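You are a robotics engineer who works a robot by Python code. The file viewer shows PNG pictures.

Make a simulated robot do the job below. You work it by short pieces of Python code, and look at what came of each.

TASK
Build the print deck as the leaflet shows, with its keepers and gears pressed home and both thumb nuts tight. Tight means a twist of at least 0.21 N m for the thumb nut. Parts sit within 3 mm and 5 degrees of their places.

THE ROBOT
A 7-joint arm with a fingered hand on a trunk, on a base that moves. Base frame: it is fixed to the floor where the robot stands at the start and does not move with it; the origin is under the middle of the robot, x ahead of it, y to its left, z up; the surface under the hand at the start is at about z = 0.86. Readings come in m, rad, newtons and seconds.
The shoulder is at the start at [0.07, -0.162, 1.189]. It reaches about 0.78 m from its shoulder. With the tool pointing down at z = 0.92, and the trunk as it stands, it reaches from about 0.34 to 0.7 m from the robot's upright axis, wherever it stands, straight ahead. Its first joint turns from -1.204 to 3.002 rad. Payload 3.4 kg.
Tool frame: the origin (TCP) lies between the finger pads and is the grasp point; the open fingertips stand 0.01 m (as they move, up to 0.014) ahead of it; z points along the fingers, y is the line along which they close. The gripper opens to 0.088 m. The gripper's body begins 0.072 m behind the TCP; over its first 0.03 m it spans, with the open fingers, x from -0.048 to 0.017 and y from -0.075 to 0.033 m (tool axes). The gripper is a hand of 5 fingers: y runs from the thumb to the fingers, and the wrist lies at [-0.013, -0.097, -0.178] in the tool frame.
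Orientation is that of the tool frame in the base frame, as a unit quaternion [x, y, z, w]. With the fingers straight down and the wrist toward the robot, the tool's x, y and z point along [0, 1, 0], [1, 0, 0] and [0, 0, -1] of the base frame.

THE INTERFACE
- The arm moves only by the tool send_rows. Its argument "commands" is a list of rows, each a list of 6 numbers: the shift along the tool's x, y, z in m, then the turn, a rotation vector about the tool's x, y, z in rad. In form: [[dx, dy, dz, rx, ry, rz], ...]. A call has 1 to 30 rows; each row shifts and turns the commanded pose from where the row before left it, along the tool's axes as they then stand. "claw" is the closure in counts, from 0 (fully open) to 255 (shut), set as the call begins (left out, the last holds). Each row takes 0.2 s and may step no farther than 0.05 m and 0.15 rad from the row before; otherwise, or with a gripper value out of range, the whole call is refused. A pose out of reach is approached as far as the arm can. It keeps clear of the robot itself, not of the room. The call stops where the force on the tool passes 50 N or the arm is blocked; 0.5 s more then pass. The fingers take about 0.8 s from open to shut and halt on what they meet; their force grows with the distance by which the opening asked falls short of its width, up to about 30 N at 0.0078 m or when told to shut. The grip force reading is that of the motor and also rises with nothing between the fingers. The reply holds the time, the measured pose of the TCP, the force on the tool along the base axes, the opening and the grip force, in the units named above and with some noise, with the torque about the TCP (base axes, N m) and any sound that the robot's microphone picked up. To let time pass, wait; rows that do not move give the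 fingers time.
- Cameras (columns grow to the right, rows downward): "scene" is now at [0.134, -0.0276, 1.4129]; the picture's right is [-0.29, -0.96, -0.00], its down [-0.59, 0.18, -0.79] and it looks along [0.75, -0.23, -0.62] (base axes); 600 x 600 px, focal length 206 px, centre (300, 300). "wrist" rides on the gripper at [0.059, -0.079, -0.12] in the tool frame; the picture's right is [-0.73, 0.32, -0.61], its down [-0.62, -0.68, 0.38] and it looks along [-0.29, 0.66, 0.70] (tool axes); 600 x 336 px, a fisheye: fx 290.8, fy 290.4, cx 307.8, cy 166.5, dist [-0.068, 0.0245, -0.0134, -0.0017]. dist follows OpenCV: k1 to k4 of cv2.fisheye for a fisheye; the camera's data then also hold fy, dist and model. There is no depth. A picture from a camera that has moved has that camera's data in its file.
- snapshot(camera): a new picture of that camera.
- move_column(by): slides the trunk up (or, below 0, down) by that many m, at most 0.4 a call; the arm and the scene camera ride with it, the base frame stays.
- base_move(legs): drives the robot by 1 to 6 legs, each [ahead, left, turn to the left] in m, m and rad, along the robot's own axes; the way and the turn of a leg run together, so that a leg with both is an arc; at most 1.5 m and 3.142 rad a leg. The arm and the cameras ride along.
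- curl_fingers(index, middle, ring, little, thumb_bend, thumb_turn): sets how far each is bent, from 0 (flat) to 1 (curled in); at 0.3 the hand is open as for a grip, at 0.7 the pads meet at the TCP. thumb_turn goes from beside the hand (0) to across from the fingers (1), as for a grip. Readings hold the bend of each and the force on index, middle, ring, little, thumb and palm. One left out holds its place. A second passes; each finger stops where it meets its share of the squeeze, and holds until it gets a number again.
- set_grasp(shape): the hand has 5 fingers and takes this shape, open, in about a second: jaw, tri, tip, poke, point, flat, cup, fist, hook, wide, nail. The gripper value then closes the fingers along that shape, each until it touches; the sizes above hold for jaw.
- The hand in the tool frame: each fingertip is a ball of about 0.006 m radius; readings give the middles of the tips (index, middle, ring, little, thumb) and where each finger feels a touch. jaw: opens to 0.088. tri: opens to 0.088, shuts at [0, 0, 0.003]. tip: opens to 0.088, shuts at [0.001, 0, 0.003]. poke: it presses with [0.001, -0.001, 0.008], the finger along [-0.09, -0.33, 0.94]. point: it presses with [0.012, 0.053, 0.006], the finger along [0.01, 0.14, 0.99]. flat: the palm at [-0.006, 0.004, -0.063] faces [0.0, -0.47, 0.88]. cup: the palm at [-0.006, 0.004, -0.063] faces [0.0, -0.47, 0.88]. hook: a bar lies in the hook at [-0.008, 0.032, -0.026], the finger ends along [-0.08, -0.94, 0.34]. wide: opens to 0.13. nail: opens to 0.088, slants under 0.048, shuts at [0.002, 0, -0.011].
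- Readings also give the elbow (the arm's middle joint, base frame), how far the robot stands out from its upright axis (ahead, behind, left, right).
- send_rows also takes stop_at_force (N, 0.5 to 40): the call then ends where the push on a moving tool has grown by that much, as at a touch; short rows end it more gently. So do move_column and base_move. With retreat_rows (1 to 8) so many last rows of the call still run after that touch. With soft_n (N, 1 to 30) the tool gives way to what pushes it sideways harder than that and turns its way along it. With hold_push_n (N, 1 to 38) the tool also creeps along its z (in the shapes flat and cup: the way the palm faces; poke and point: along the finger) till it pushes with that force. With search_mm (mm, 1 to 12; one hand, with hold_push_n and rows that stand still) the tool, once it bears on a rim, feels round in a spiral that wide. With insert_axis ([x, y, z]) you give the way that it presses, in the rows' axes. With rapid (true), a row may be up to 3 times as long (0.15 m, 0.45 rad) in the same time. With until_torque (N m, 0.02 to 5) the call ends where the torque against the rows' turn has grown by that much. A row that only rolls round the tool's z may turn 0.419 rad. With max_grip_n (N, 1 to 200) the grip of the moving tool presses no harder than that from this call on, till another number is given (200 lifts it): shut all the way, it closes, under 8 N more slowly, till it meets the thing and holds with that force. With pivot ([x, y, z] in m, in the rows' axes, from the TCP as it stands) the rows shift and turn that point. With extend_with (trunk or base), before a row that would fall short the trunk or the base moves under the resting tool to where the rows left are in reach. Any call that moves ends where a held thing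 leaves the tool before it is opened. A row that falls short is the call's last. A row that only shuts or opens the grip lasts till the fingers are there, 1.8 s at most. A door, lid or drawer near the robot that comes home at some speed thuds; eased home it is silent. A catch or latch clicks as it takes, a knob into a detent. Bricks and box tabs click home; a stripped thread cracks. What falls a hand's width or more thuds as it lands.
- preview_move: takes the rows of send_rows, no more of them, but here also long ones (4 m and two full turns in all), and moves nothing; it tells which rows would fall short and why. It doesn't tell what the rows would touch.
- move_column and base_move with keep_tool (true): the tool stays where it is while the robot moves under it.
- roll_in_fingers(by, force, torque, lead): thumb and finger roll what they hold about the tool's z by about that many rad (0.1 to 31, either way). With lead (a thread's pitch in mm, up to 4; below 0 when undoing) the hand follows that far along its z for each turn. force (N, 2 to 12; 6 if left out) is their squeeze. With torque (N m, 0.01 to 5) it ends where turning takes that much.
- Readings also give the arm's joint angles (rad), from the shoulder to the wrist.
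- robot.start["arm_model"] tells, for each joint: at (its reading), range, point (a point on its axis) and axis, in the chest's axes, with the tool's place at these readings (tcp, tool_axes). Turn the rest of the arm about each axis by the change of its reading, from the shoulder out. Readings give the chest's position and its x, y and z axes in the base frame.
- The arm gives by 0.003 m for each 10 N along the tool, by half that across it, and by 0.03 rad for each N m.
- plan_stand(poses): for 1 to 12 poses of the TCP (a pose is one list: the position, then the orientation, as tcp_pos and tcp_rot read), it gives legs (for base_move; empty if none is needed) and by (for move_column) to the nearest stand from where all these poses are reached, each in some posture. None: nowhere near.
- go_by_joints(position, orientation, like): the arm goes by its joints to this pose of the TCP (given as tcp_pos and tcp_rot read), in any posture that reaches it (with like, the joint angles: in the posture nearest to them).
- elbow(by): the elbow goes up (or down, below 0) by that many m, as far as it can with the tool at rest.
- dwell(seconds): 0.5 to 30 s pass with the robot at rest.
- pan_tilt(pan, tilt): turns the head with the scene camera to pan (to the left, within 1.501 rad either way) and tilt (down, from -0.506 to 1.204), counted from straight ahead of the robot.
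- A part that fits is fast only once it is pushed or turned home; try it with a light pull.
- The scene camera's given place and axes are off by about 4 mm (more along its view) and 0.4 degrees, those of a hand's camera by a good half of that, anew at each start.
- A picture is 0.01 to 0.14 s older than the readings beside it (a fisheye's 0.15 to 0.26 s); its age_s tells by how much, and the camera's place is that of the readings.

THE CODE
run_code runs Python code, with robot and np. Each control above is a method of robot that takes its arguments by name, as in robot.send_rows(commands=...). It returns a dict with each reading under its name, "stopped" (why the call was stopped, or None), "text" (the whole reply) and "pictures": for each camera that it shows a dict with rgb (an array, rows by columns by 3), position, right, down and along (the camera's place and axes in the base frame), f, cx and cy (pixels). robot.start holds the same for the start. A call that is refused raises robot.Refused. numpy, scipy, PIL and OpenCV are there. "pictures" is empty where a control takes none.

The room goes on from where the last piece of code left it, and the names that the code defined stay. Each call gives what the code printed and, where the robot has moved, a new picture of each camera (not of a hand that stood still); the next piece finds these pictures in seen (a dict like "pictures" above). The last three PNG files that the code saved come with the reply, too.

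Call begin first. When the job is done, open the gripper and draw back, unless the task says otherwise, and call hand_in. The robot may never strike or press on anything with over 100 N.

Request:
begin()

```text
The code runs in /workdir/runs/start0.
clock: 0.0
tcp_pos: [0.4447, -0.0903, 1.1874]
tcp_rot: [0.707, 0.707, 0.001, 0.0]
contact_force: [-0.2, 0.0, 0.6]
torque: [0.03, -0.03, 0.02]
gripper_width: 0.0876
finger_force: 0.1
shape: jaw
bend: [0.3, 0.3, 0.3, 0.3, 0.3, 0.97]
finger forces: [0.0, 0.0, 0.0, 0.1, 0.0, 0.0]
fingertips: [[0.0052, 0.0491, 0.0019], [-0.0093, 0.0499, 0.003], [-0.0235, 0.05, -0.0004], [-0.0358, 0.048, -0.0164], [0.0, -0.0509, 0.0011]]
joint angles: [2.503, 0.682, -2.021, 2.108, 1.632, -1.232, 1.365]
elbow: [0.2301, -0.3352, 1.3875]
trunk travel left (down, up): [-0.675, 0.265]
robot x, y, heading: [0.003, -0.0014, 0.004]
stands out: [0.508, 0.261, 0.261, 0.409]
chest position: [0.0013, -0.0016, 1.1889]
chest axes: [[1.0, 0.0, -0.0005], [0.0, 1.0, 0.0015], [0.0005, -0.0015, 1.0]]
head pan, tilt: [-0.297, 0.667]
at 0 s; pictures: scene, wrist
```

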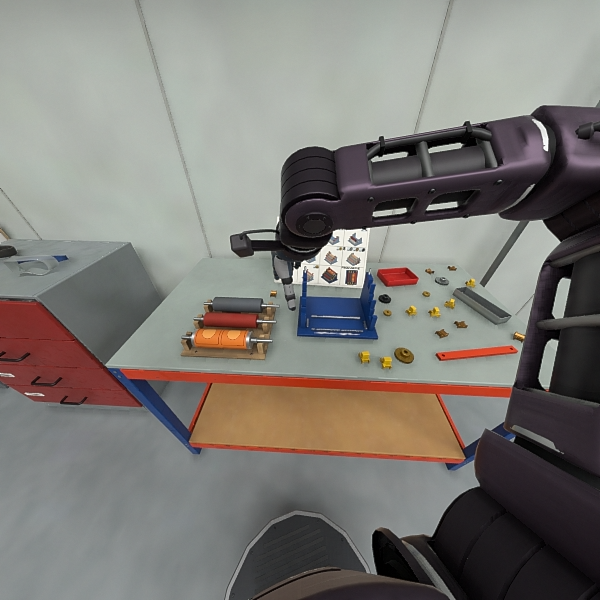

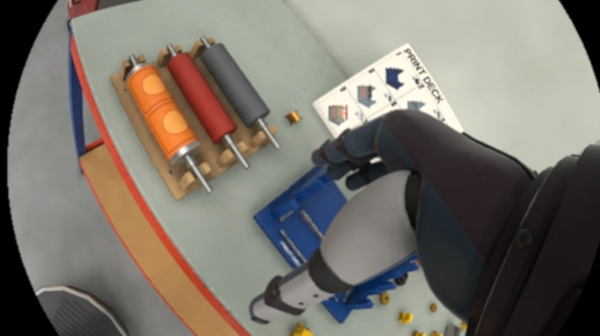

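```python
from PIL import Image
import cv2, json
S=robot.start
print({k:v for k,v in S.items() if k not in ('pictures','text')})
for c,p in S['pictures'].items():
    print(c,{k:v for k,v in p.items() if k!='rgb'})
im=S['pictures']['scene']['rgb']
Image.fromarray(im[200:400,160:560]).resize((1600,800),Image.LANCZOS).save('a.png')
```

```text
{'stopped': None, 'clock': 0.0, 'tcp_pos': [0.4447, -0.0903, 1.1874], 'tcp_rot': [0.707, 0.707, 0.001, 0.0], 'contact_force': [-0.2, 0.0, 0.6], 'torque': [0.03, -0.03, 0.02], 'gripper_width': 0.0876, 'finger_force': 0.1, 'shape': 'jaw', 'bend': [0.3, 0.3, 0.3, 0.3, 0.3, 0.97], 'finger forces': [0.0, 0.0, 0.0, 0.1, 0.0, 0.0], 'fingertips': [[0.0052, 0.0491, 0.0019], [-0.0093, 0.0499, 0.003], [-0.0235, 0.05, -0.0004], [-0.0358, 0.048, -0.0164], [0.0, -0.0509, 0.0011]], 'joint angles': [2.503, 0.682, -2.021, 2.108, 1.632, -1.232, 1.365], 'elbow': [0.2301, -0.3352, 1.3875], 'trunk travel left (down, up)': [-0.675, 0.265], 'robot x, y, heading': [0.003, -0.0014, 0.004], 'stands out': [0.508, 0.261, 0.261, 0.409], 'chest position': [0.0013, -0.0016, 1.1889], 'chest axes': [[1.0, 0.0, -0.0005], [0.0, 1.0, 0.0015], [0.0005, -0.0015, 1.0]], 'head pan, tilt': [-0.297, 0.667], 'arm_model': {'at': [2.50315, 0.68295, -2.02057, 2.10836, 1.63118, -1.2322, 1.36467], 'range': [[-1.15192, 2.96706], [-0.40143, 2.56563], [-2.56563, 2.56563], [0.03491, 2.51327], [-2.86234, 2.86234], [-1.41372, 1.41372], [-3.00197, 3.00197]], 'point': [[0.0694, -0.0933, 0.0002], [0.0694, -0.1599, 0.0003], [0.1122, -0.2183, 0.0581], [0.2317, -0.3346, 0.1987], [0.2827, -0.2627, 0.2043], [0.3456, -0.0989, 0.1775], [0.3787, -0.099, 0.1336]], 'axis': [[0.0, -1.0, 0.0015], [0.8033, -0.0009, -0.5955], [0.462, -0.6301, 0.6241], [-0.56, 0.3384, 0.7562], [0.3542, 0.9229, -0.1507],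 [0.7813, -0.2036, 0.59], [0.6023, -0.0017, -0.7982]], 'slides': [False, False, False, False, False, False, False], 'tcp': [0.4426, -0.0867, -0.0003], 'tool_axes': [[0.0002, 1.0, -0.0019], [1.0, -0.0002, 0.0007], [0.0007, -0.0019, -1.0]]}}
scene {'position': array([ 0.134 , -0.0276,  1.4129]), 'right': array([-0.292 , -0.9564, -0.0013]), 'down': array([-0.5919,  0.1818, -0.7853]), 'along': array([ 0.7513, -0.2286, -0.6192]), 'f': 205.6, 'cx': 300.0, 'cy': 300.0, 'age_s': 0.04}
wrist {'position': array([ 0.364 , -0.0308,  1.3072]), 'right': array([ 0.3208, -0.7274,  0.6066]), 'down': array([-0.6814, -0.6221, -0.3857]), 'along': array([ 0.6579, -0.2897, -0.6952]), 'f': 290.8, 'cx': 307.8, 'cy': 166.5, 'fy': 290.4, 'dist': array([-0.068 ,  0.0245, -0.0134, -0.0017]), 'model': 'fisheye', 'age_s': 0.226}
at 0 s; pictures: a.png
```

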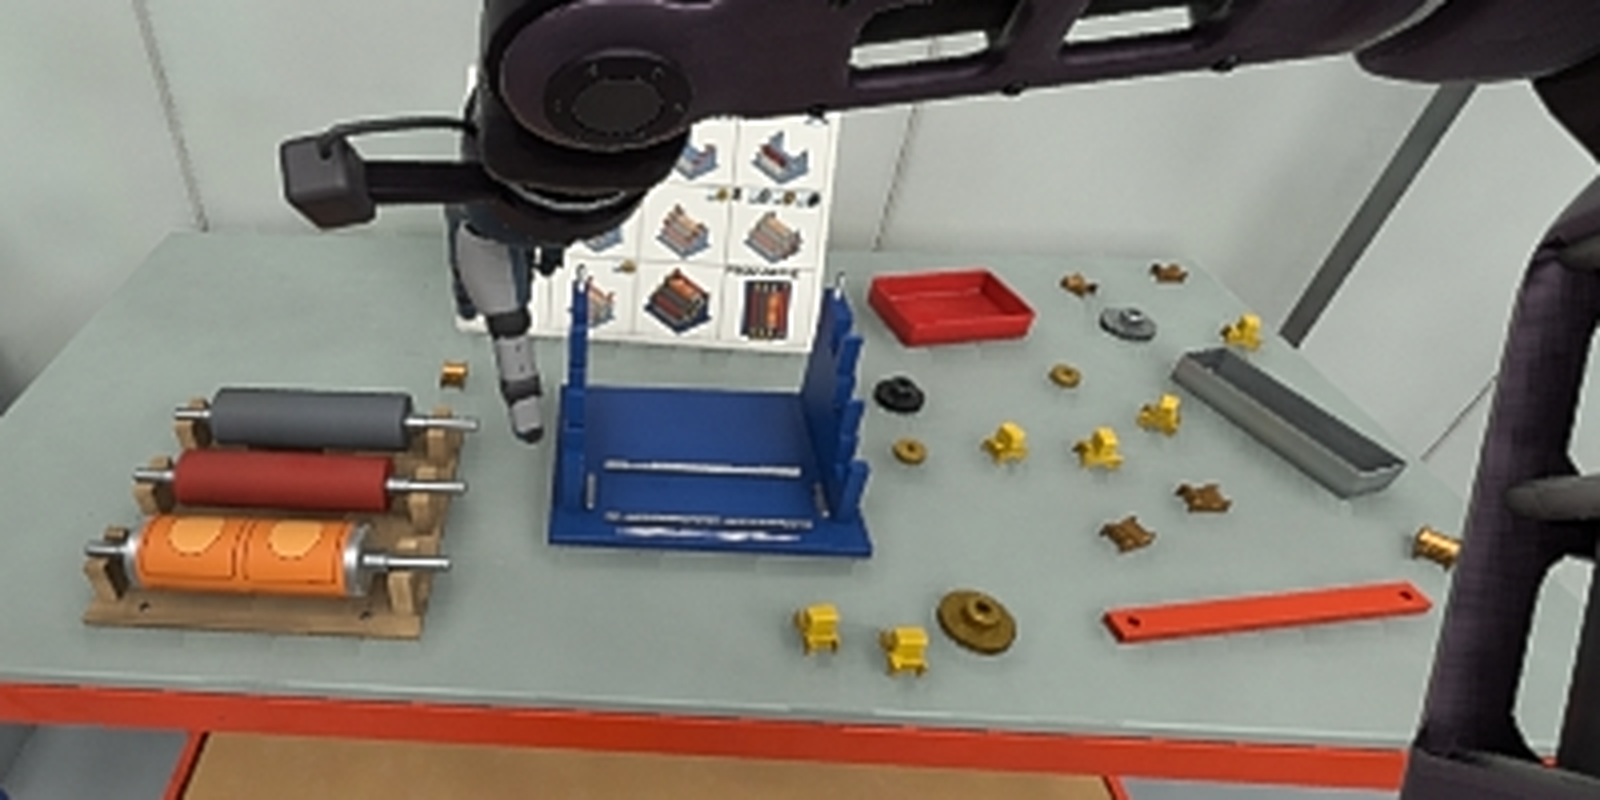

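```python
import time
from scipy.spatial.transform import Rotation as Rot
np.set_printoptions(precision=4,suppress=True,linewidth=160)
LIB = r'''
import numpy as np, cv2
from PIL import Image, ImageDraw
from scipy.spatial.transform import Rotation as Rot
def ray(p,u,v):
    if p.get('model')=='fisheye':
        K=np.array([[p['f'],0,p['cx']],[0,p['fy'],p['cy']],[0,0,1.]])
        xd=(u-p['cx'])/p['f']; yd=(v-p['cy'])/p['fy']; td=np.hypot(xd,yd); t=td; k=p['dist']
        for _ in range(20):
            t2=t*t; f=t*(1+k[0]*t2+k[1]*t2**2+k[2]*t2**3+k[3]*t2**4)-td
            df=1+3*k[0]*t2+5*k[1]*t2**2+7*k[2]*t2**3+9*k[3]*t2**4
            t-=f/df
        s=np.sin(t)/max(td,1e-9); d=np.array([xd*s,yd*s,np.cos(t)])
    else:
        d=np.array([(u-p['cx'])/p['f'],(v-p['cy'])/p['f'],1.])
    w=d[0]*np.array(p['right'])+d[1]*np.array(p['down'])+d[2]*np.array(p['along'])
    return w/np.linalg.norm(w)
def hit(p,u,v,z=0.86,axis=2):
    d=ray(p,u,v); o=np.array(p['position']); return o+d*(z-o[axis])/d[axis]
def proj(p,X):
    X=np.asarray(X,float); D=X-np.array(p['position'])
    x=D@np.array(p['right']); y=D@np.array(p['down']); z=D@np.array(p['along'])
    if p.get('model')=='fisheye':
        r=np.hypot(x,y); t=np.arctan2(r,z); k=p['dist']; t2=t*t
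        td=t*(1+k[0]*t2+k[1]*t2**2+k[2]*t2**3+k[3]*t2**4); s=td/np.maximum(r,1e-12)
        return np.stack([p['cx']+p['f']*x*s,p['cy']+p['fy']*y*s],-1)
    return np.stack([p['cx']+p['f']*x/z,p['cy']+p['f']*y/z],-1)
def tri(obs):
    A=np.zeros((3,3)); b=np.zeros(3)
    for p,u,v in obs:
        d=ray(p,u,v); M=np.eye(3)-np.outer(d,d); A+=M; b+=M@np.array(p['position'])
    X=np.linalg.solve(A,b)
    return X,[np.round(proj(p,X)-[u,v],1).tolist() for p,u,v in obs]
def virt(p,target,fov=40,size=900,up=(0,0,1),h=None):
    """virtual pinhole view toward a target point"""
    o=np.array(p['position']); a=np.array(target,float)-o; a/=np.linalg.norm(a)
    r=np.cross(a,np.array(up,float)); r/=np.linalg.norm(r); d=np.cross(a,r)
    h=h or size
    f=size/2/np.tan(np.radians(fov/2))
    U,V=np.meshgrid(np.arange(size)-size/2,np.arange(h)-h/2)
    D=a+U[...,None]/f*r+V[...,None]/f*d
    uv=proj(p,o+D).astype(np.float32)
    im=cv2.remap(p['rgb'],uv[...,0],uv[...,1],cv2.INTER_CUBIC)
    return dict(rgb=im,position=o,right=r,down=d,along=a,f=f,cx=size/2,cy=h/2)
def ortho(p,x0,x1,y0,y1,z,res=0.0005,grid=0.01):
    """top view: image up = +x, image right = -y"""
    xs=np.arange(x1,x0,-res); ys=np.arange(y1,y0,-res)
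    Y,X=np.meshgrid(ys,xs); P=np.stack([X,Y,np.full_like(X,z)],-1)
    uv=proj(p,P).astype(np.float32)
    im=cv2.remap(p['rgb'],uv[...,0],uv[...,1],cv2.INTER_CUBIC)
    im=np.ascontiguousarray(im)
    if grid:
        for x in np.arange(np.ceil(x0/grid)*grid,x1,grid):
            r=int(round((x1-x)/res)); cv2.line(im,(0,r),(8,r),(255,0,255),1); cv2.putText(im,'%.3f'%x,(10,r+4),0,0.35,(255,0,255),1)
        for y in np.arange(np.ceil(y0/grid)*grid,y1,grid):
            c=int(round((y1-y)/res)); cv2.line(im,(c,0),(c,8),(255,0,255),1); cv2.putText(im,'%.0f'%(y*1000),(c-12,20),0,0.35,(255,0,255),1)
        for x in np.arange(np.ceil(x0/grid)*grid,x1,grid):
            for y in np.arange(np.ceil(y0/grid)*grid,y1,grid):
                cv2.circle(im,(int(round((y1-y)/res)),int(round((x1-x)/res))),1,(255,0,255),-1)
    return im
def save(im,name='a.png',s=1):
    if isinstance(im,dict): im=im['rgb']
    I=Image.fromarray(np.ascontiguousarray(im))
    if s!=1: I=I.resize((int(I.width*s),int(I.height*s)),Image.LANCZOS)
    I.save(name)
def crop(p,u0,v0,u1,v1,s=4,name='a.png',step=None):
    im=p['rgb'] if isinstance(p,dict) else p
    I=np.array(Image.fromarray(im[v0:v1,u0:u1]).resize((int((u1-u0)*s),int((v1-v0)*s)),Image.BICUBIC))
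    step=step or (10 if s>=5 else 20)
    for u in range((u0//step+1)*step,u1,step):
        c=int((u-u0+.5)*s); cv2.line(I,(c,0),(c,8),(255,0,255),1); cv2.putText(I,str(u),(c-12,20),0,0.4,(255,0,255),1)
    for v in range((v0//step+1)*step,v1,step):
        r=int((v-v0+.5)*s); cv2.line(I,(0,r),(8,r),(255,0,255),1); cv2.putText(I,str(v),(10,r+4),0,0.4,(255,0,255),1)
    if name: Image.fromarray(I).save(name)
    return I
'''
open('lib.py','w').write(LIB); exec(LIB)
p=S['pictures']['scene']
def A(u,v): return 160+u/4-.5,200+v/4-.5
for n,(u,v) in dict(leafL=(455,330),leafR=(812,350),frFL=(548,553),frFR=(872,563),frBL=(560,395),rackFL=(85,625),rackFR=(420,637),tableFL=(0,690),tableFR=(1400,745),tableBL=(172,233),tableBR=(1190,260),bar0=(1110,630),bar1=(1425,600),tray0=(1190,375),tray1=(1375,485),gear=(975,625),bush=(1435,550),bush2=(453,378)).items():
    print(n,hit(p,*A(u,v)))
save(ortho(p,0.35,1.0,-0.8,0.4,0.86,0.001,0.05),'a.png')
```

```text
leafL [ 0.9791 -0.1483  0.86  ]
leafR [ 0.813  -0.5426  0.86  ]
frFL [ 0.603  -0.1572  0.86  ]
frFR [ 0.5096 -0.4233  0.86  ]
frBL [ 0.8174 -0.2332  0.86  ]
rackFL [0.6395 0.2221 0.86  ]
rackFR [ 0.5487 -0.0351  0.86  ]
tableFL [0.5942 0.2748 0.86  ]
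tableFR [ 0.2547 -0.685   0.86  ]
tableBL [1.3571 0.1992 0.86  ]
tableBR [ 0.8534 -1.1575  0.86  ]
bar0 [ 0.3931 -0.5658  0.86  ]
bar1 [ 0.3405 -0.8392  0.86  ]
tray0 [ 0.6435 -0.9251  0.86  ]
tray1 [ 0.4524 -0.9408  0.86  ]
gear [ 0.4289 -0.4655  0.86  ]
bush [ 0.377  -0.9065  0.86  ]
bush2 [ 0.8828 -0.127   0.86  ]
at 0 s; pictures: a.png
```

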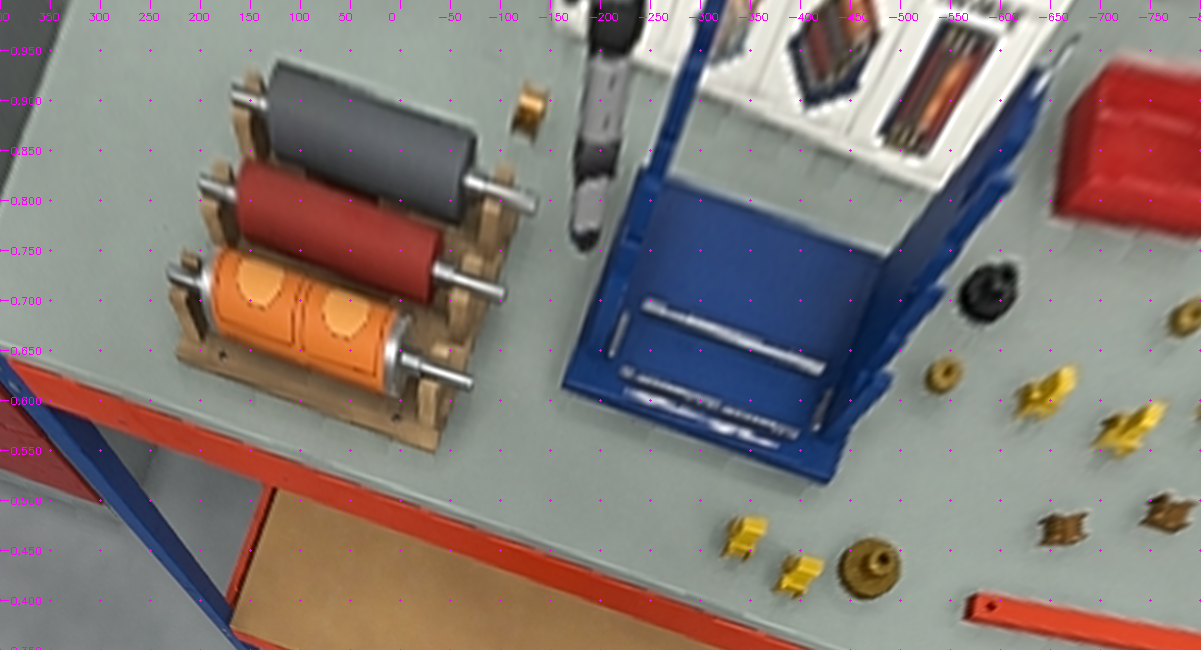

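```python
LIB2 = r'''
TH=-0.34
RB=Rot.from_euler('z',TH).as_matrix()   # bench axes in base frame
def toB(v): return np.asarray(v,float)@RB
def frB(v): return np.asarray(v,float)@RB.T
def picB(p):
    q=dict(p)
    for k in ('position','right','down','along'): q[k]=toB(p[k])
    return q
class St: pass
G=St(); G.last=None
def upd(r):
    if 'tcp_pos' in r: G.last=r
    return r
def pose(r=None):
    r=r or G.last
    return toB(r['tcp_pos']), RB.T@Rot.from_quat(r['tcp_rot']).as_matrix()
def rep(r=None,tag=''):
    r=r or G.last; p,R=pose(r)
    print(tag,'t=%.0f'%r['clock'],'p',p,'F',np.round(toB(r['contact_force']),1),'T',np.round(toB(r['torque']),2),'w',r['gripper_width'],'ff',r['finger forces'],'stop:',r.get('stopped'), r.get('sound',''))
def rows_to(p0,R0,p1,R1,step=0.04,astep=0.12,nmin=1):
    rv=Rot.from_matrix(R0.T@R1).as_rotvec()
    n=int(max(nmin,np.ceil(np.linalg.norm(p1-p0)/step),np.ceil(np.linalg.norm(rv)/astep)))
    rows=[]; R=R0.copy(); dR=Rot.from_rotvec(rv/n).as_matrix()
    for i in range(n):
        rows.append(list(map(float,R.T@(p1-p0)/n))+list(map(float,rv/n))); R=R@dR
    return rows
def send(rows,**kw):
    r=None
    for i in range(0,len(rows),30):
        r=upd(robot.send_rows(commands=rows[i:i+30],**kw))
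        if r['stopped']: break
    return r
def goto(p=None,R=None,step=0.04,astep=0.12,**kw):
    p0,R0=pose()
    p=p0 if p is None else np.array(p,float); R=R0 if R is None else R
    return send(rows_to(p0,R0,p,R,step,astep),**kw)
def rel(d,step=0.04,**kw):
    p0,R0=pose(); return goto(p0+np.array(d,float),R0,step,**kw)
def prev(p,R):
    p0,R0=pose(); rv=Rot.from_matrix(R0.T@R).as_rotvec()
    r=robot.preview_move(commands=[list(map(float,R0.T@(np.array(p)-p0)))+list(map(float,rv))]); return r['text']
def basepose(p,R): return list(map(float,frB(p))), list(map(float,Rot.from_matrix(RB@R).as_quat()))
def gbj(p,R,like=None):
    a,b=basepose(p,R); kw={} if like is None else dict(like=list(map(float,like)))
    return upd(robot.go_by_joints(position=a,orientation=b,**kw))
def snap(c='wrist'):
    r=robot.snapshot(camera=c); upd(r); return picB(r['pictures'][c])
RD=np.array([[0,1,0],[1,0,0],[0,0,-1.]]).T
def rz(a): return Rot.from_euler('z',a,degrees=True).as_matrix()
def ry(a): return Rot.from_euler('y',a,degrees=True).as_matrix()
def rx(a): return Rot.from_euler('x',a,degrees=True).as_matrix()
CAMP=np.array([0.059,-0.079,-0.12])
'''
open('lib2.py','w').write(LIB2); exec(LIB2)
upd(S)
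p0,R0=pose(); w=picB(S['pictures']['wrist'])
CAMP=R0.T@(w['position']-p0); CAMR=R0.T@np.array([w['right'],w['down'],w['along']]).T
print(CAMP,CAMR)
r=upd(robot.base_move(legs=[[0,0,-0.344],[0.12,0,0]])); print(r['text'])
r=upd(robot.pan_tilt(pan=0,tilt=0.75))
```

```text
[ 0.0597 -0.0805 -0.1198] [[-0.7265 -0.6226 -0.2907]
 [ 0.3217 -0.6819  0.6569]
 [-0.6072  0.3839  0.6957]]
clock: 2.7
tcp_pos: [0.5017, -0.2732, 1.1865]
tcp_rot: [0.817, 0.577, 0.0, -0.002]
contact_force: [-0.1, 0.3, 0.3]
torque: [0.0, 0.0, 0.01]
gripper_width: 0.0876
finger_force: 0.1
shape: jaw
bend: [0.3, 0.3, 0.3, 0.3, 0.3, 0.97]
finger forces: [0.0, 0.0, 0.1, 0.1, 0.1, 0.0]
fingertips: [[0.0052, 0.0491, 0.0019], [-0.0093, 0.0499, 0.003], [-0.0235, 0.05, -0.0004], [-0.0358, 0.048, -0.0164], [0.0, -0.0509, 0.0011]]
joint angles: [2.503, 0.684, -2.021, 2.108, 1.63, -1.232, 1.365]
elbow: [0.2205, -0.4354, 1.3883]
trunk travel left (down, up): [-0.675, 0.265]
robot x, y, heading: [0.1153, -0.0424, -0.343]
stands out: [0.509, 0.261, 0.261, 0.409]
chest position: [0.1153, -0.0413, 1.1887]
chest axes: [[0.9426, -0.3339, -0.0015], [0.3339, 0.9426, 0.0015], [0.0009, -0.0019, 1.0]]
head pan, tilt: [-0.297, 0.667]
at 4 s; pictures: scene, wrist
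```

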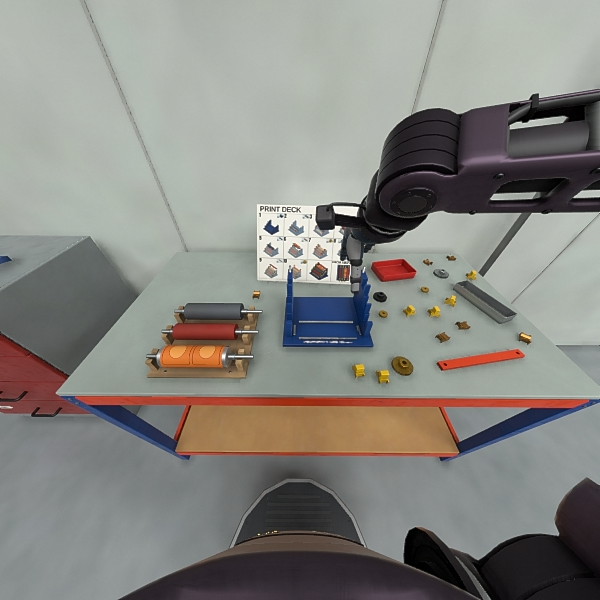

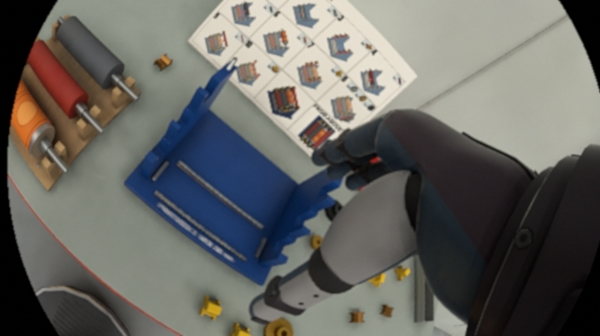

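```python
sc=picB(seen['scene']); wr=picB(seen['wrist']); sc0=picB(S['pictures']['scene']); wr0=picB(S['pictures']['wrist'])
rep()
print('leaf TR', tri([(wr,417,75),(wr0,0,0)]) if 0 else '')
print('leaf TL',tri([(sc,257,205),(wr0,408,43)]))
print('leaf BL',tri([(sc,258,280),(wr0,313,103),(wr,189,39)]))
print('stud L',tri([(sc,290,268),(wr,235,60),(sc0,*A(582,268))]))
print('table front',hit(sc,56,394),hit(sc,500,397),hit(sc,180,252))
save(ortho(sc,0.42,1.15,-0.9,0.55,0.86,0.001,0.05),'a.png')
save(virt(wr,[0.98,0.0,0.98],50,800),'b.png')
```

```text
t=4 p [ 0.5648 -0.0896  1.1871] F [-0.3 -0.6 -0.2] T [0.02 0.02 0.01] w 0.0876 ff [0.0, 0.1, 0.0, 0.0, 0.0, 0.0] stop: None 
leaf TR 
leaf TL (array([1.0999, 0.1659, 1.1301]), [[-0.2, -0.2], [-0.0, 0.4]])
leaf BL (array([0.9508, 0.1767, 0.8745]), [[-0.4, 0.0], [0.4, -0.0], [0.1, 0.5]])
stud L (array([0.7952, 0.0286, 1.0443]), [[-0.1, -1.1], [-1.0, -0.0], [0.3, 0.7]])
table front [0.4824 0.6368 0.86  ] [ 0.4718 -0.5185  0.86  ] [1.2107 0.6219 0.86  ]
at 4 s; pictures: a.png, b.png
```

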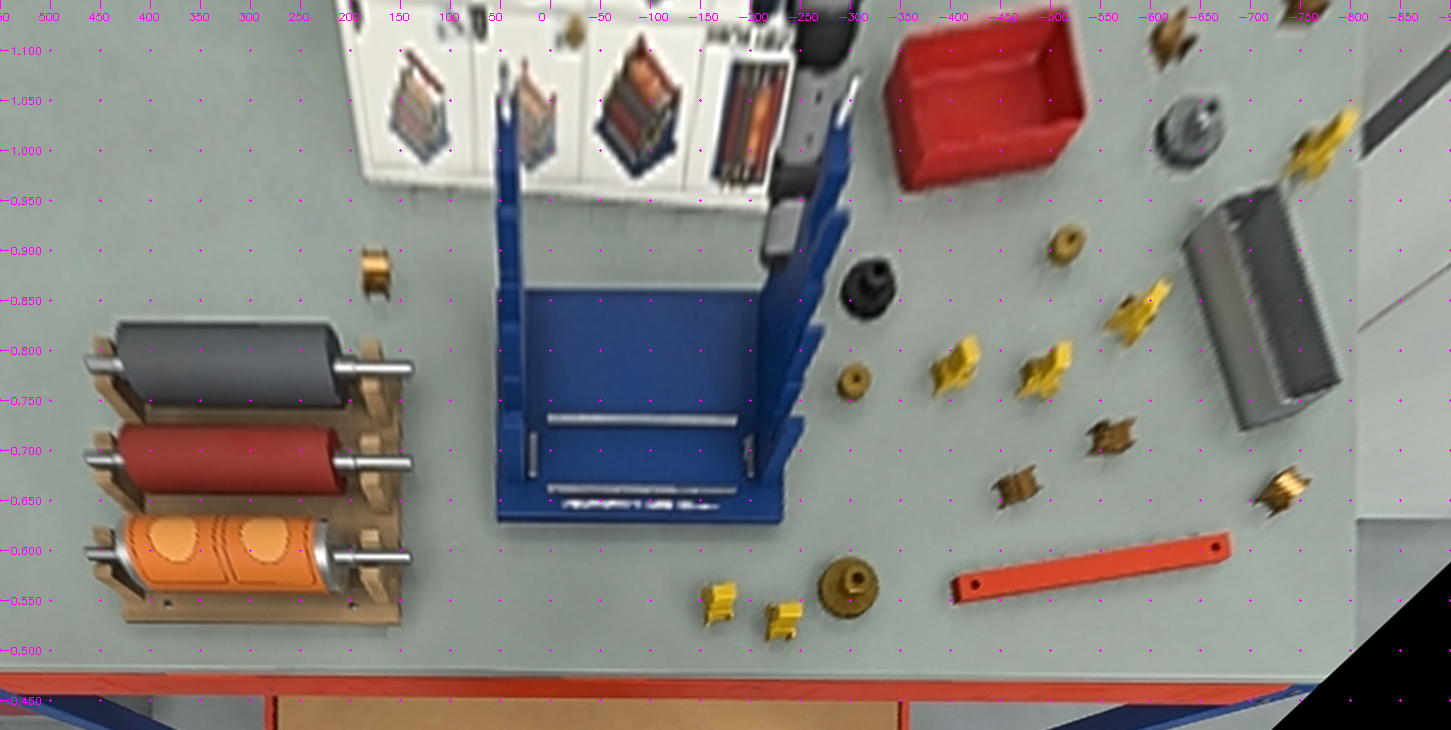

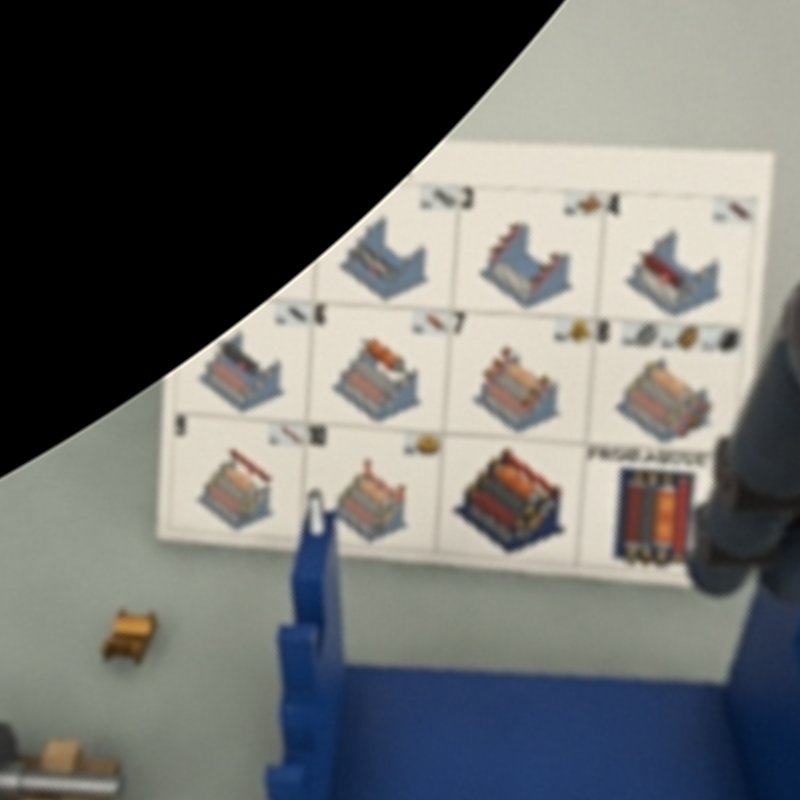

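```python
r=upd(robot.base_move(legs=[[0.06,0.10,0]])); rep(); print(r['robot x, y, heading'], toB(r['chest position']))
LO=np.array([0.9508,0.1767,0.8745]); LU=np.array([0.149,-0.0108,0.2556]); LU/=np.linalg.norm(LU)
LR=np.array([-0.072,-0.997,0]); LR/=np.linalg.norm(LR); LN=np.cross(LR,LU)
def leafpt(a,b): return LO+a*LR+b*LU
def leafimg(p,a0,a1,b0,b1,res=0.0003):
    Aa,Bb=np.meshgrid(np.arange(a0,a1,res),np.arange(b1,b0,-res))
    P=LO+Aa[...,None]*LR+Bb[...,None]*LU; uv=proj(p,P).astype(np.float32)
    return cv2.remap(p['rgb'],uv[...,0],uv[...,1],cv2.INTER_CUBIC)
def campose(target,R,dist,px=(200,130)):
    pc=dict(position=np.zeros(3),right=CAMR[:,0],down=CAMR[:,1],along=CAMR[:,2],f=290.8,fy=290.4,cx=307.8,cy=166.5,dist=wr['dist'],model='fisheye')
    d=R@ray(pc,*px); c=np.array(target)-d*dist
    return c-R@CAMP, d
R=rz(-25)@ry(-35)@RD
for a in (0.1,0.3):
    p,d=campose(leafpt(a,0.2),R,0.21); print(p,d,(p-LO)@LN); print(prev(p,R))
r=upd(robot.set_grasp(shape='fist'))
```

```text
t=6 p [0.6243 0.0068 1.1862] F [0.5 0.6 0.6] T [-0.    0.03 -0.02] w 0.0876 ff [0.0, 0.0, 0.1, 0.0, 0.0, 0.0] stop: None 
[0.2006, 0.0314, -0.34] [0.1816 0.0964 1.1893]
[0.9561 0.0278 1.0665] [ 0.881  -0.3294 -0.3397] 0.08307238165617503
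every row is in reach
fingertips at the last pose, as now bent (base frame): [[0.943, -0.316, 1.095], [0.934, -0.327, 1.095], [0.923, -0.336, 1.097], [0.906, -0.338, 1.109], [0.881, -0.263, 1.039]]
[ 0.9417 -0.1717  1.0665] [ 0.881  -0.3294 -0.3397] 0.08307238165617517
every row is in reach
fingertips at the last pose, as now bent (base frame): [[0.863, -0.5, 1.095], [0.854, -0.511, 1.095], [0.843, -0.519, 1.097], [0.826, -0.521, 1.109], [0.801, -0.446, 1.039]]
at 7 s; pictures: scene, wrist
```

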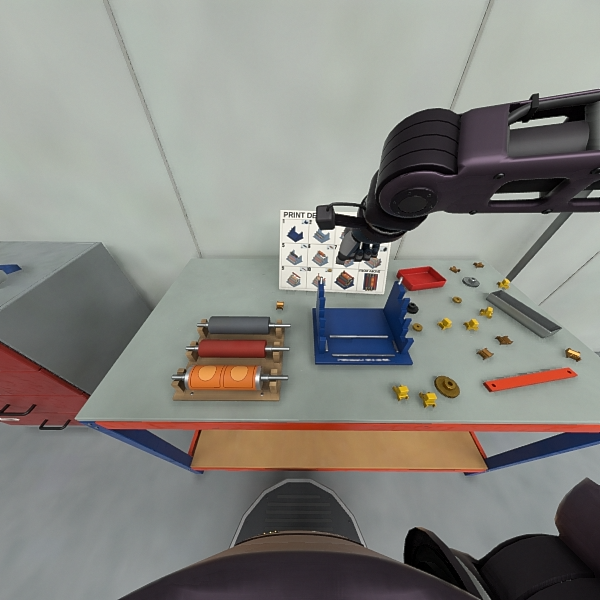

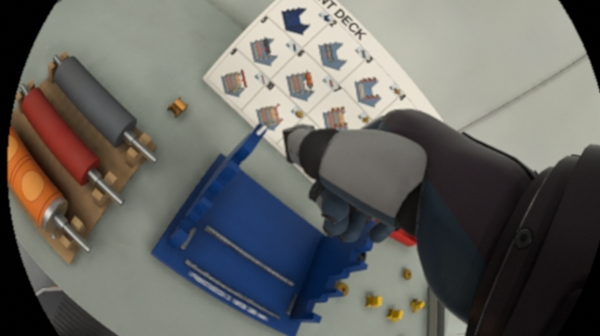

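```python
R=rz(-8)@ry(-25)@RD
LP={}
p,d=campose(leafpt(0.05,0.215),R,0.175); print(p,d,(p-LO)@LN)
goto(p+np.array([-0.06,0,0.05]),R); rep()
ims=[]
for i,a in enumerate((0.055,0.15,0.25,0.345)):
    p,d=campose(leafpt(a,0.215),R,0.175)
    r=goto(p,R,step=0.03); rep()
    if r['stopped']: break
    robot.dwell(seconds=0.5); LP[0,i]=snap()
    ims.append(leafimg(LP[0,i],a-0.065,a+0.065,0.15,0.28,0.0002))
save(np.hstack(ims[:2]),'a.png'); save(np.hstack(ims[2:]),'b.png')
```

```text
[1.0179 0.051  1.0726] [ 0.8663 -0.0472 -0.4973] 0.03433135755004057
 t=10 p [0.9611 0.0498 1.1217] F [0.1 0.3 1.5] T [0.01 0.01 0.01] w 0.0 ff [0.0, 0.1, 0.0, 0.0, 0.0, 0.0] stop: None 
 t=11 p [0.9712 0.0497 1.112 ] F [ 0.4  1.  -0.5] T [-0.   -0.02  0.  ] w 0.0 ff [0.0, 0.0, 0.1, 0.0, 0.0, 0.0] stop: None 
 t=12 p [0.973  0.0428 1.1067] F [-0.2  0.  -1. ] T [-0.01 -0.03 -0.04] w 0.0 ff [0.0, 0.1, 0.0, 0.0, 0.0, 0.1] stop: None 
 t=13 p [ 0.9858 -0.0518  1.09  ] F [-0.3  0.1  0.6] T [-0.02 -0.01 -0.03] w 0.0 ff [0.0, 0.0, 0.0, 0.1, 0.0, 0.1] stop: None 
 t=15 p [ 0.9872 -0.0883  1.0846] F [ 0.6  0.  -0.1] T [0.03 0.01 0.01] w 0.0 ff [0.0, 0.0, 0.0, 0.0, 0.0, 0.1] stop: None
at 15 s; pictures: scene, wrist, a.png, b.png
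```

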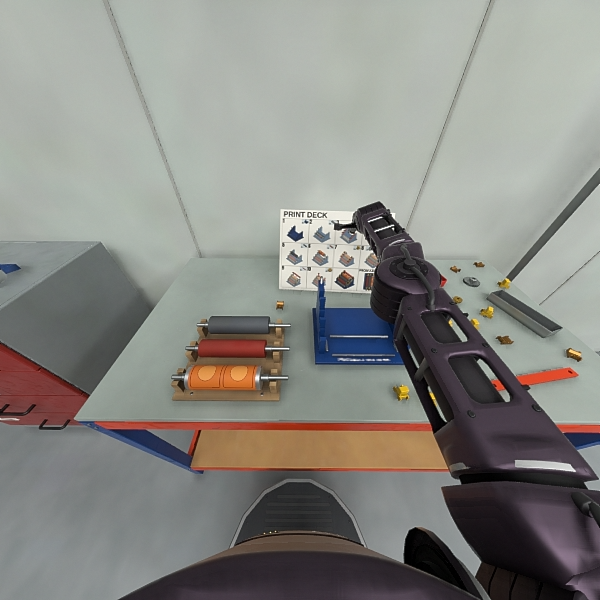

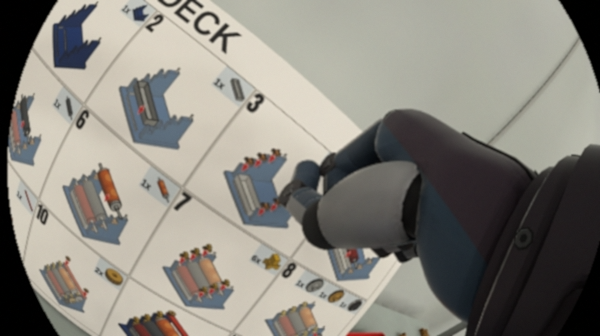

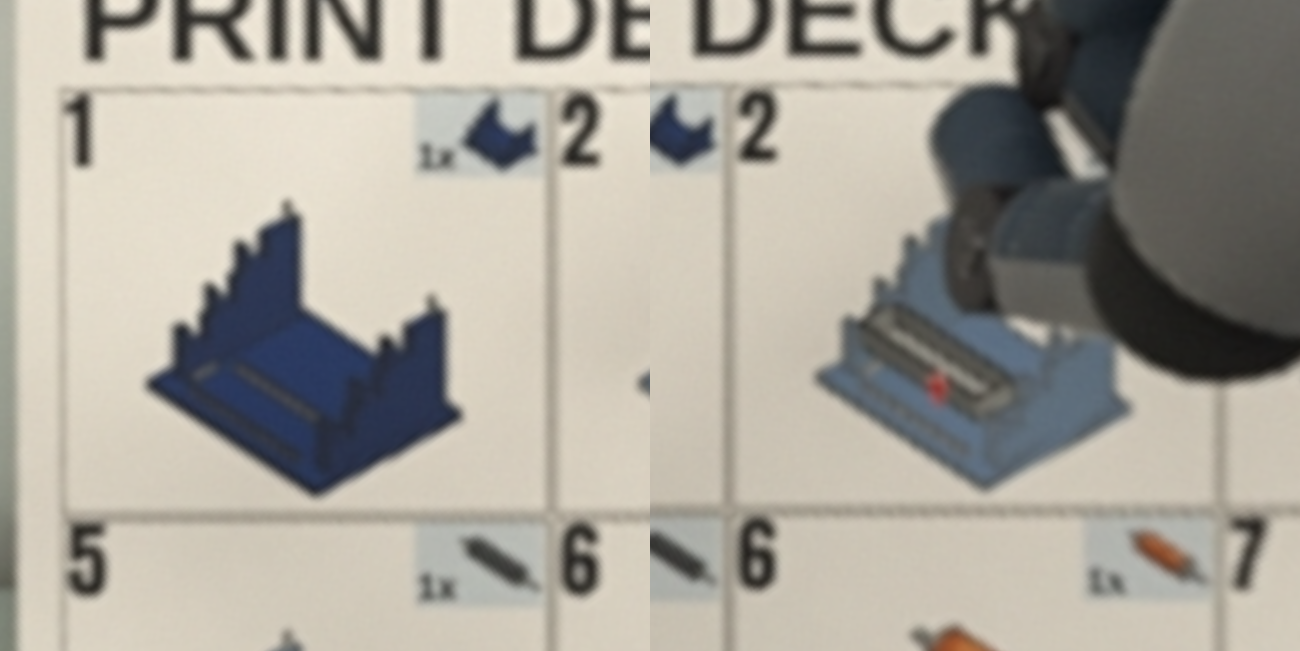

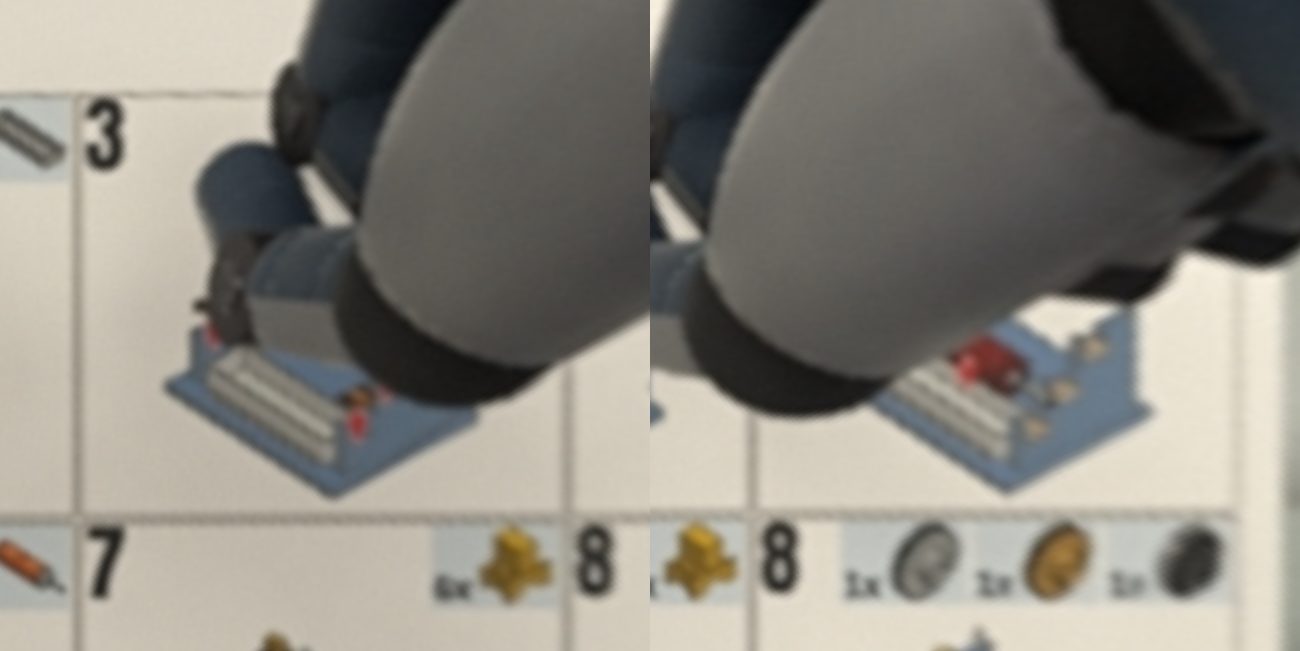

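```python
def goto(p=None,R=None,step=0.04,astep=0.12,**kw):
    p0,R0=pose()
    p=p0 if p is None else np.array(p,float); R=R0 if R is None else R
    r=send(rows_to(p0,R0,p,R,step,astep),**kw)
    p1,R1=pose(); e=np.linalg.norm(p1-p); a=Rot.from_matrix(R1.T@R).magnitude()
    G.err=e
    if (e>0.004 or a>0.03) and not r['stopped']:
        print('!! short',p1-p,round(a,3),[l for l in r['text'].split('\n') if ':' not in l[:32] or 'short' in l])
    return r
R=rz(-8)@ry(-40)@RD
for a,b in ((0.25,0.215),(0.345,0.215),(0.345,0.13),(0.25,0.13),(0.15,0.13),(0.055,0.13)):
    p,d=campose(leafpt(a,b),R,0.185,(190,190)); print(p,d,(p-LO)@LN, prev(p,R)[:60])
```

```text
[ 1.0051 -0.1308  1.099 ] [ 0.8916 -0.1517 -0.4267] 0.04740198310032142 every row is in reach
fingertips at the last pose, as now be
[ 0.9983 -0.2256  1.099 ] [ 0.8916 -0.1517 -0.4267] 0.04740198310032139 every row is in reach
fingertips at the last pose, as now be
[ 0.9555 -0.2225  1.0256] [ 0.8916 -0.1517 -0.4267] 0.04740198310032129 every row is in reach
fingertips at the last pose, as now be
[ 0.9623 -0.1277  1.0256] [ 0.8916 -0.1517 -0.4267] 0.04740198310032132 every row is in reach
fingertips at the last pose, as now be
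[ 0.9695 -0.028   1.0256] [ 0.8916 -0.1517 -0.4267] 0.047401983100321156 every row is in reach
fingertips at the last pose, as now be
[0.9764 0.0668 1.0256] [ 0.8916 -0.1517 -0.4267] 0.047401983100321385 every row is in reach
fingertips at the last pose, as now be
at 15 s; pictures: scene, wrist
```

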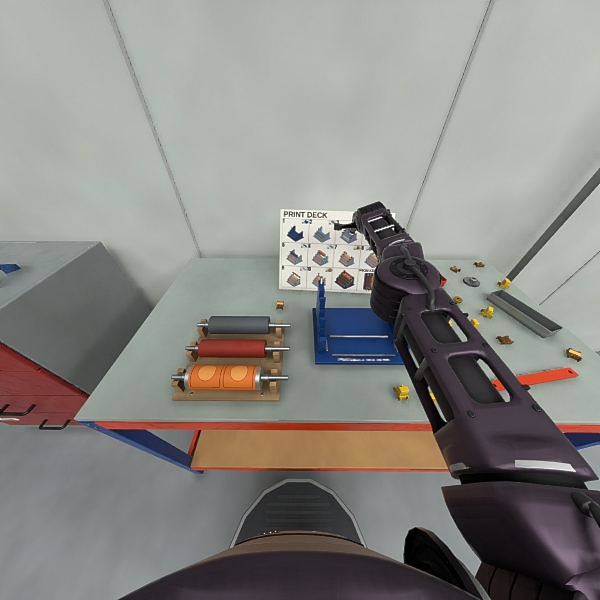

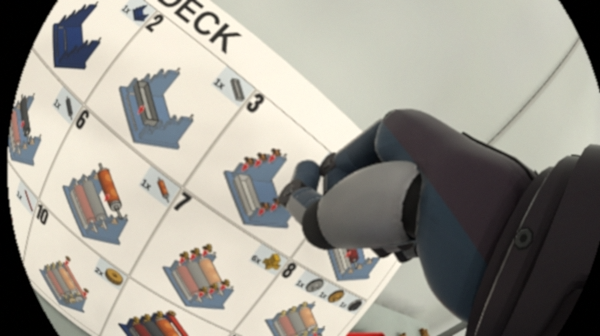

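```python
def snapavg(n=3,c='wrist'):
    robot.dwell(seconds=0.5)
    ps=[snap(c) for _ in range(n)]
    q=dict(ps[-1]); q['rgb']=np.mean([p['rgb'].astype(float) for p in ps],0).round().astype(np.uint8)
    for k in ('position','right','down','along'): q[k]=np.mean([p[k] for p in ps],0)
    return q
def sharp(im,sig=3,amt=1.0):
    b=cv2.GaussianBlur(im,(0,0),sig); return cv2.addWeighted(im,1+amt,b,-amt,0)
rel([-0.03,0,0.02])
ims=[]
for i,a in ((1,0.15),(2,0.25),(3,0.345)):
    p,d=campose(leafpt(a,0.215),R,0.18,(180,170))
    r=goto(p,R,step=0.03); rep()
    if r['stopped']: break
    LP[0,i]=snapavg()
    ims.append(sharp(leafimg(LP[0,i],a-0.052,a+0.052,0.165,0.265,0.00018),5))
save(np.hstack(ims),'a.png')
R=rz(-8)@ry(-25)@RD
for a,b in ((0.345,0.13),(0.25,0.13),(0.15,0.13),(0.055,0.13)):
    p,d=campose(leafpt(a,b),R,0.18,(170,230)); print(p,d,(p-LO)@LN, prev(p,R)[:60])
```

```text
t=18 p [ 1.0113 -0.0438  1.0945] F [-0.6 -0.1  0.6] T [0.03 0.04 0.  ] w 0.0 ff [0.0, 0.0, 0.1, 0.1, 0.0, 0.1] stop: None 
 t=20 p [ 1.006  -0.1424  1.09  ] F [ 0.3 -0.4 -0.3] T [-0.    0.01 -0.01] w 0.0 ff [0.0, 0.1, 0.0, 0.0, 0.1, 0.0] stop: None 
!! short [0.0005 0.0373 0.0004] 0.002 ['out of reach, approached as far as the arm can: row 3 (row 3: the arm is stretched; short by 0.012 m and 0.0 rad)', "joints allow a turn about the tool's z of: [0.175, 0.0]"]
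 t=22 p [ 0.9993 -0.2011  1.0921] F [-0.2  0.2 -0.3] T [-0.02 -0.02  0.01] w 0.0 ff [0.0, 0.1, 0.0, 0.0, 0.1, 0.1] stop: None 
[ 0.9901 -0.2234  1.0481] [ 0.6409 -0.1391 -0.7549] 0.02882078334089854 would fall short: row 1 (row 1: the arm is stretched; short 
[ 0.997  -0.1286  1.0481] [ 0.6409 -0.1391 -0.7549] 0.028820783340898576 would fall short: row 1 (row 1: the arm is stretched; short 
[ 1.0042 -0.0289  1.0481] [ 0.6409 -0.1391 -0.7549] 0.02882078334089841 would fall short: row 1 (row 1: the arm is stretched; short 
[1.011  0.0659 1.0481] [ 0.6409 -0.1391 -0.7549] 0.02882078334089863 would fall short: row 1 (row 1: the arm is stretched; short
at 22 s; pictures: scene, wrist, a.png
```

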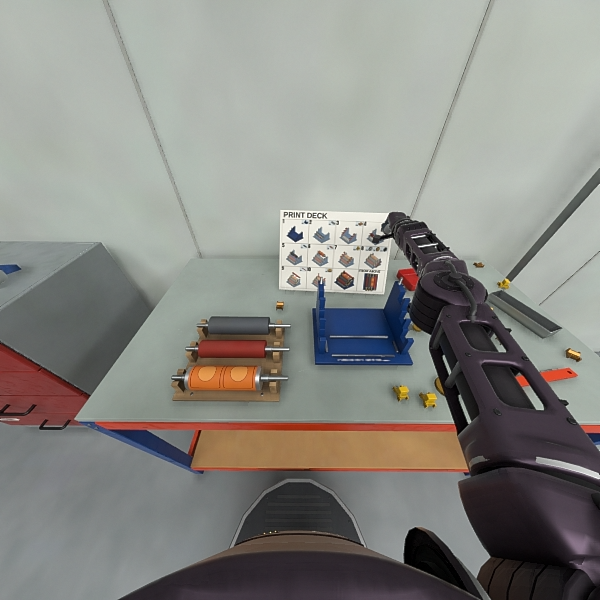

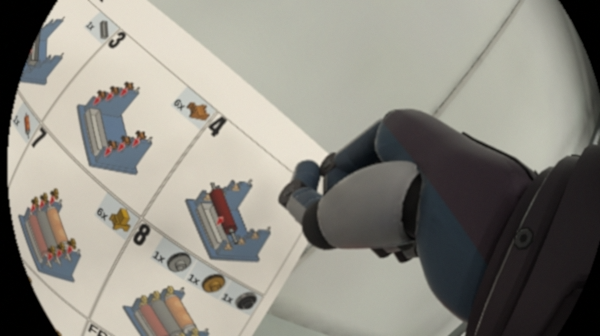

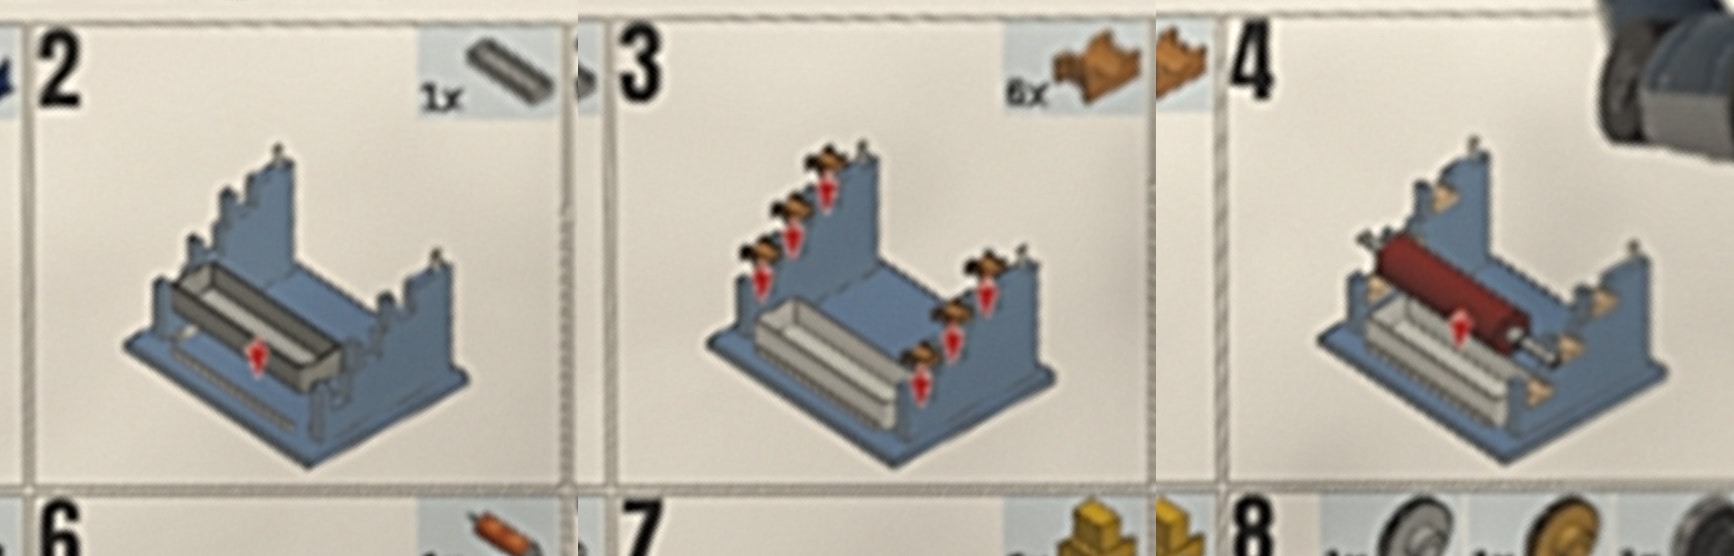

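```python
R=rz(-12)@ry(-30)@RD
for i,y in ((3,-0.20),(2,-0.14),(1,-0.04),(0,0.05)):
    if i==3: goto([0.97,y,1.08],R)
    r=goto([0.975,y,1.045],R,step=0.03,stop_at_force=6); rep(); print(r['elbow'])
    if r['stopped']: break
    LP[1,i]=snapavg()
aa=(0.055,0.15,0.25,0.345)
ims=[sharp(leafimg(LP[1,i],aa[i]-0.052,aa[i]+0.052,0.085,0.18,0.00015),6) for i in range(4)]
save(np.hstack(ims[:2]),'a.png');save(np.hstack(ims[2:]),'b.png')
ims=[sharp(leafimg(LP[1,i],aa[i]-0.052,aa[i]+0.052,0.0,0.095,0.00022),5) for i in range(4)]
save(np.hstack(ims),'c.png')
```

```text
t=27 p [ 0.9723 -0.1988  1.0443] F [-0.5  0.3  0.1] T [-0.01  0.03 -0.02] w 0.0 ff [0.1, 0.0, 0.0, 0.0, 0.0, 0.0] stop: None 
[0.4504, -0.345, 1.1347]
 t=30 p [ 0.9767 -0.1407  1.044 ] F [ 0.  -0.4 -0.4] T [0.01 0.01 0.02] w 0.0 ff [0.0, 0.0, 0.0, 0.0, 0.0, 0.1] stop: None 
[0.4614, -0.3254, 1.1337]
 t=36 p [ 0.9755 -0.0397  1.0469] F [ 0.2 -0.3 -0.4] T [-0.02 -0.02  0.02] w 0.0 ff [0.0, 0.0, 0.1, 0.0, 0.0, 0.0] stop: None 
[0.4875, -0.2795, 1.1269]
 t=41 p [0.9762 0.0491 1.0421] F [-0.8 -0.2  0.3] T [ 0.01 -0.01 -0.01] w 0.0 ff [0.0, 0.0, 0.0, 0.0, 0.1, 0.0] stop: None 
[0.5205, -0.1958, 1.1516]
at 41 s; pictures: scene, wrist, a.png, b.png, c.png
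```

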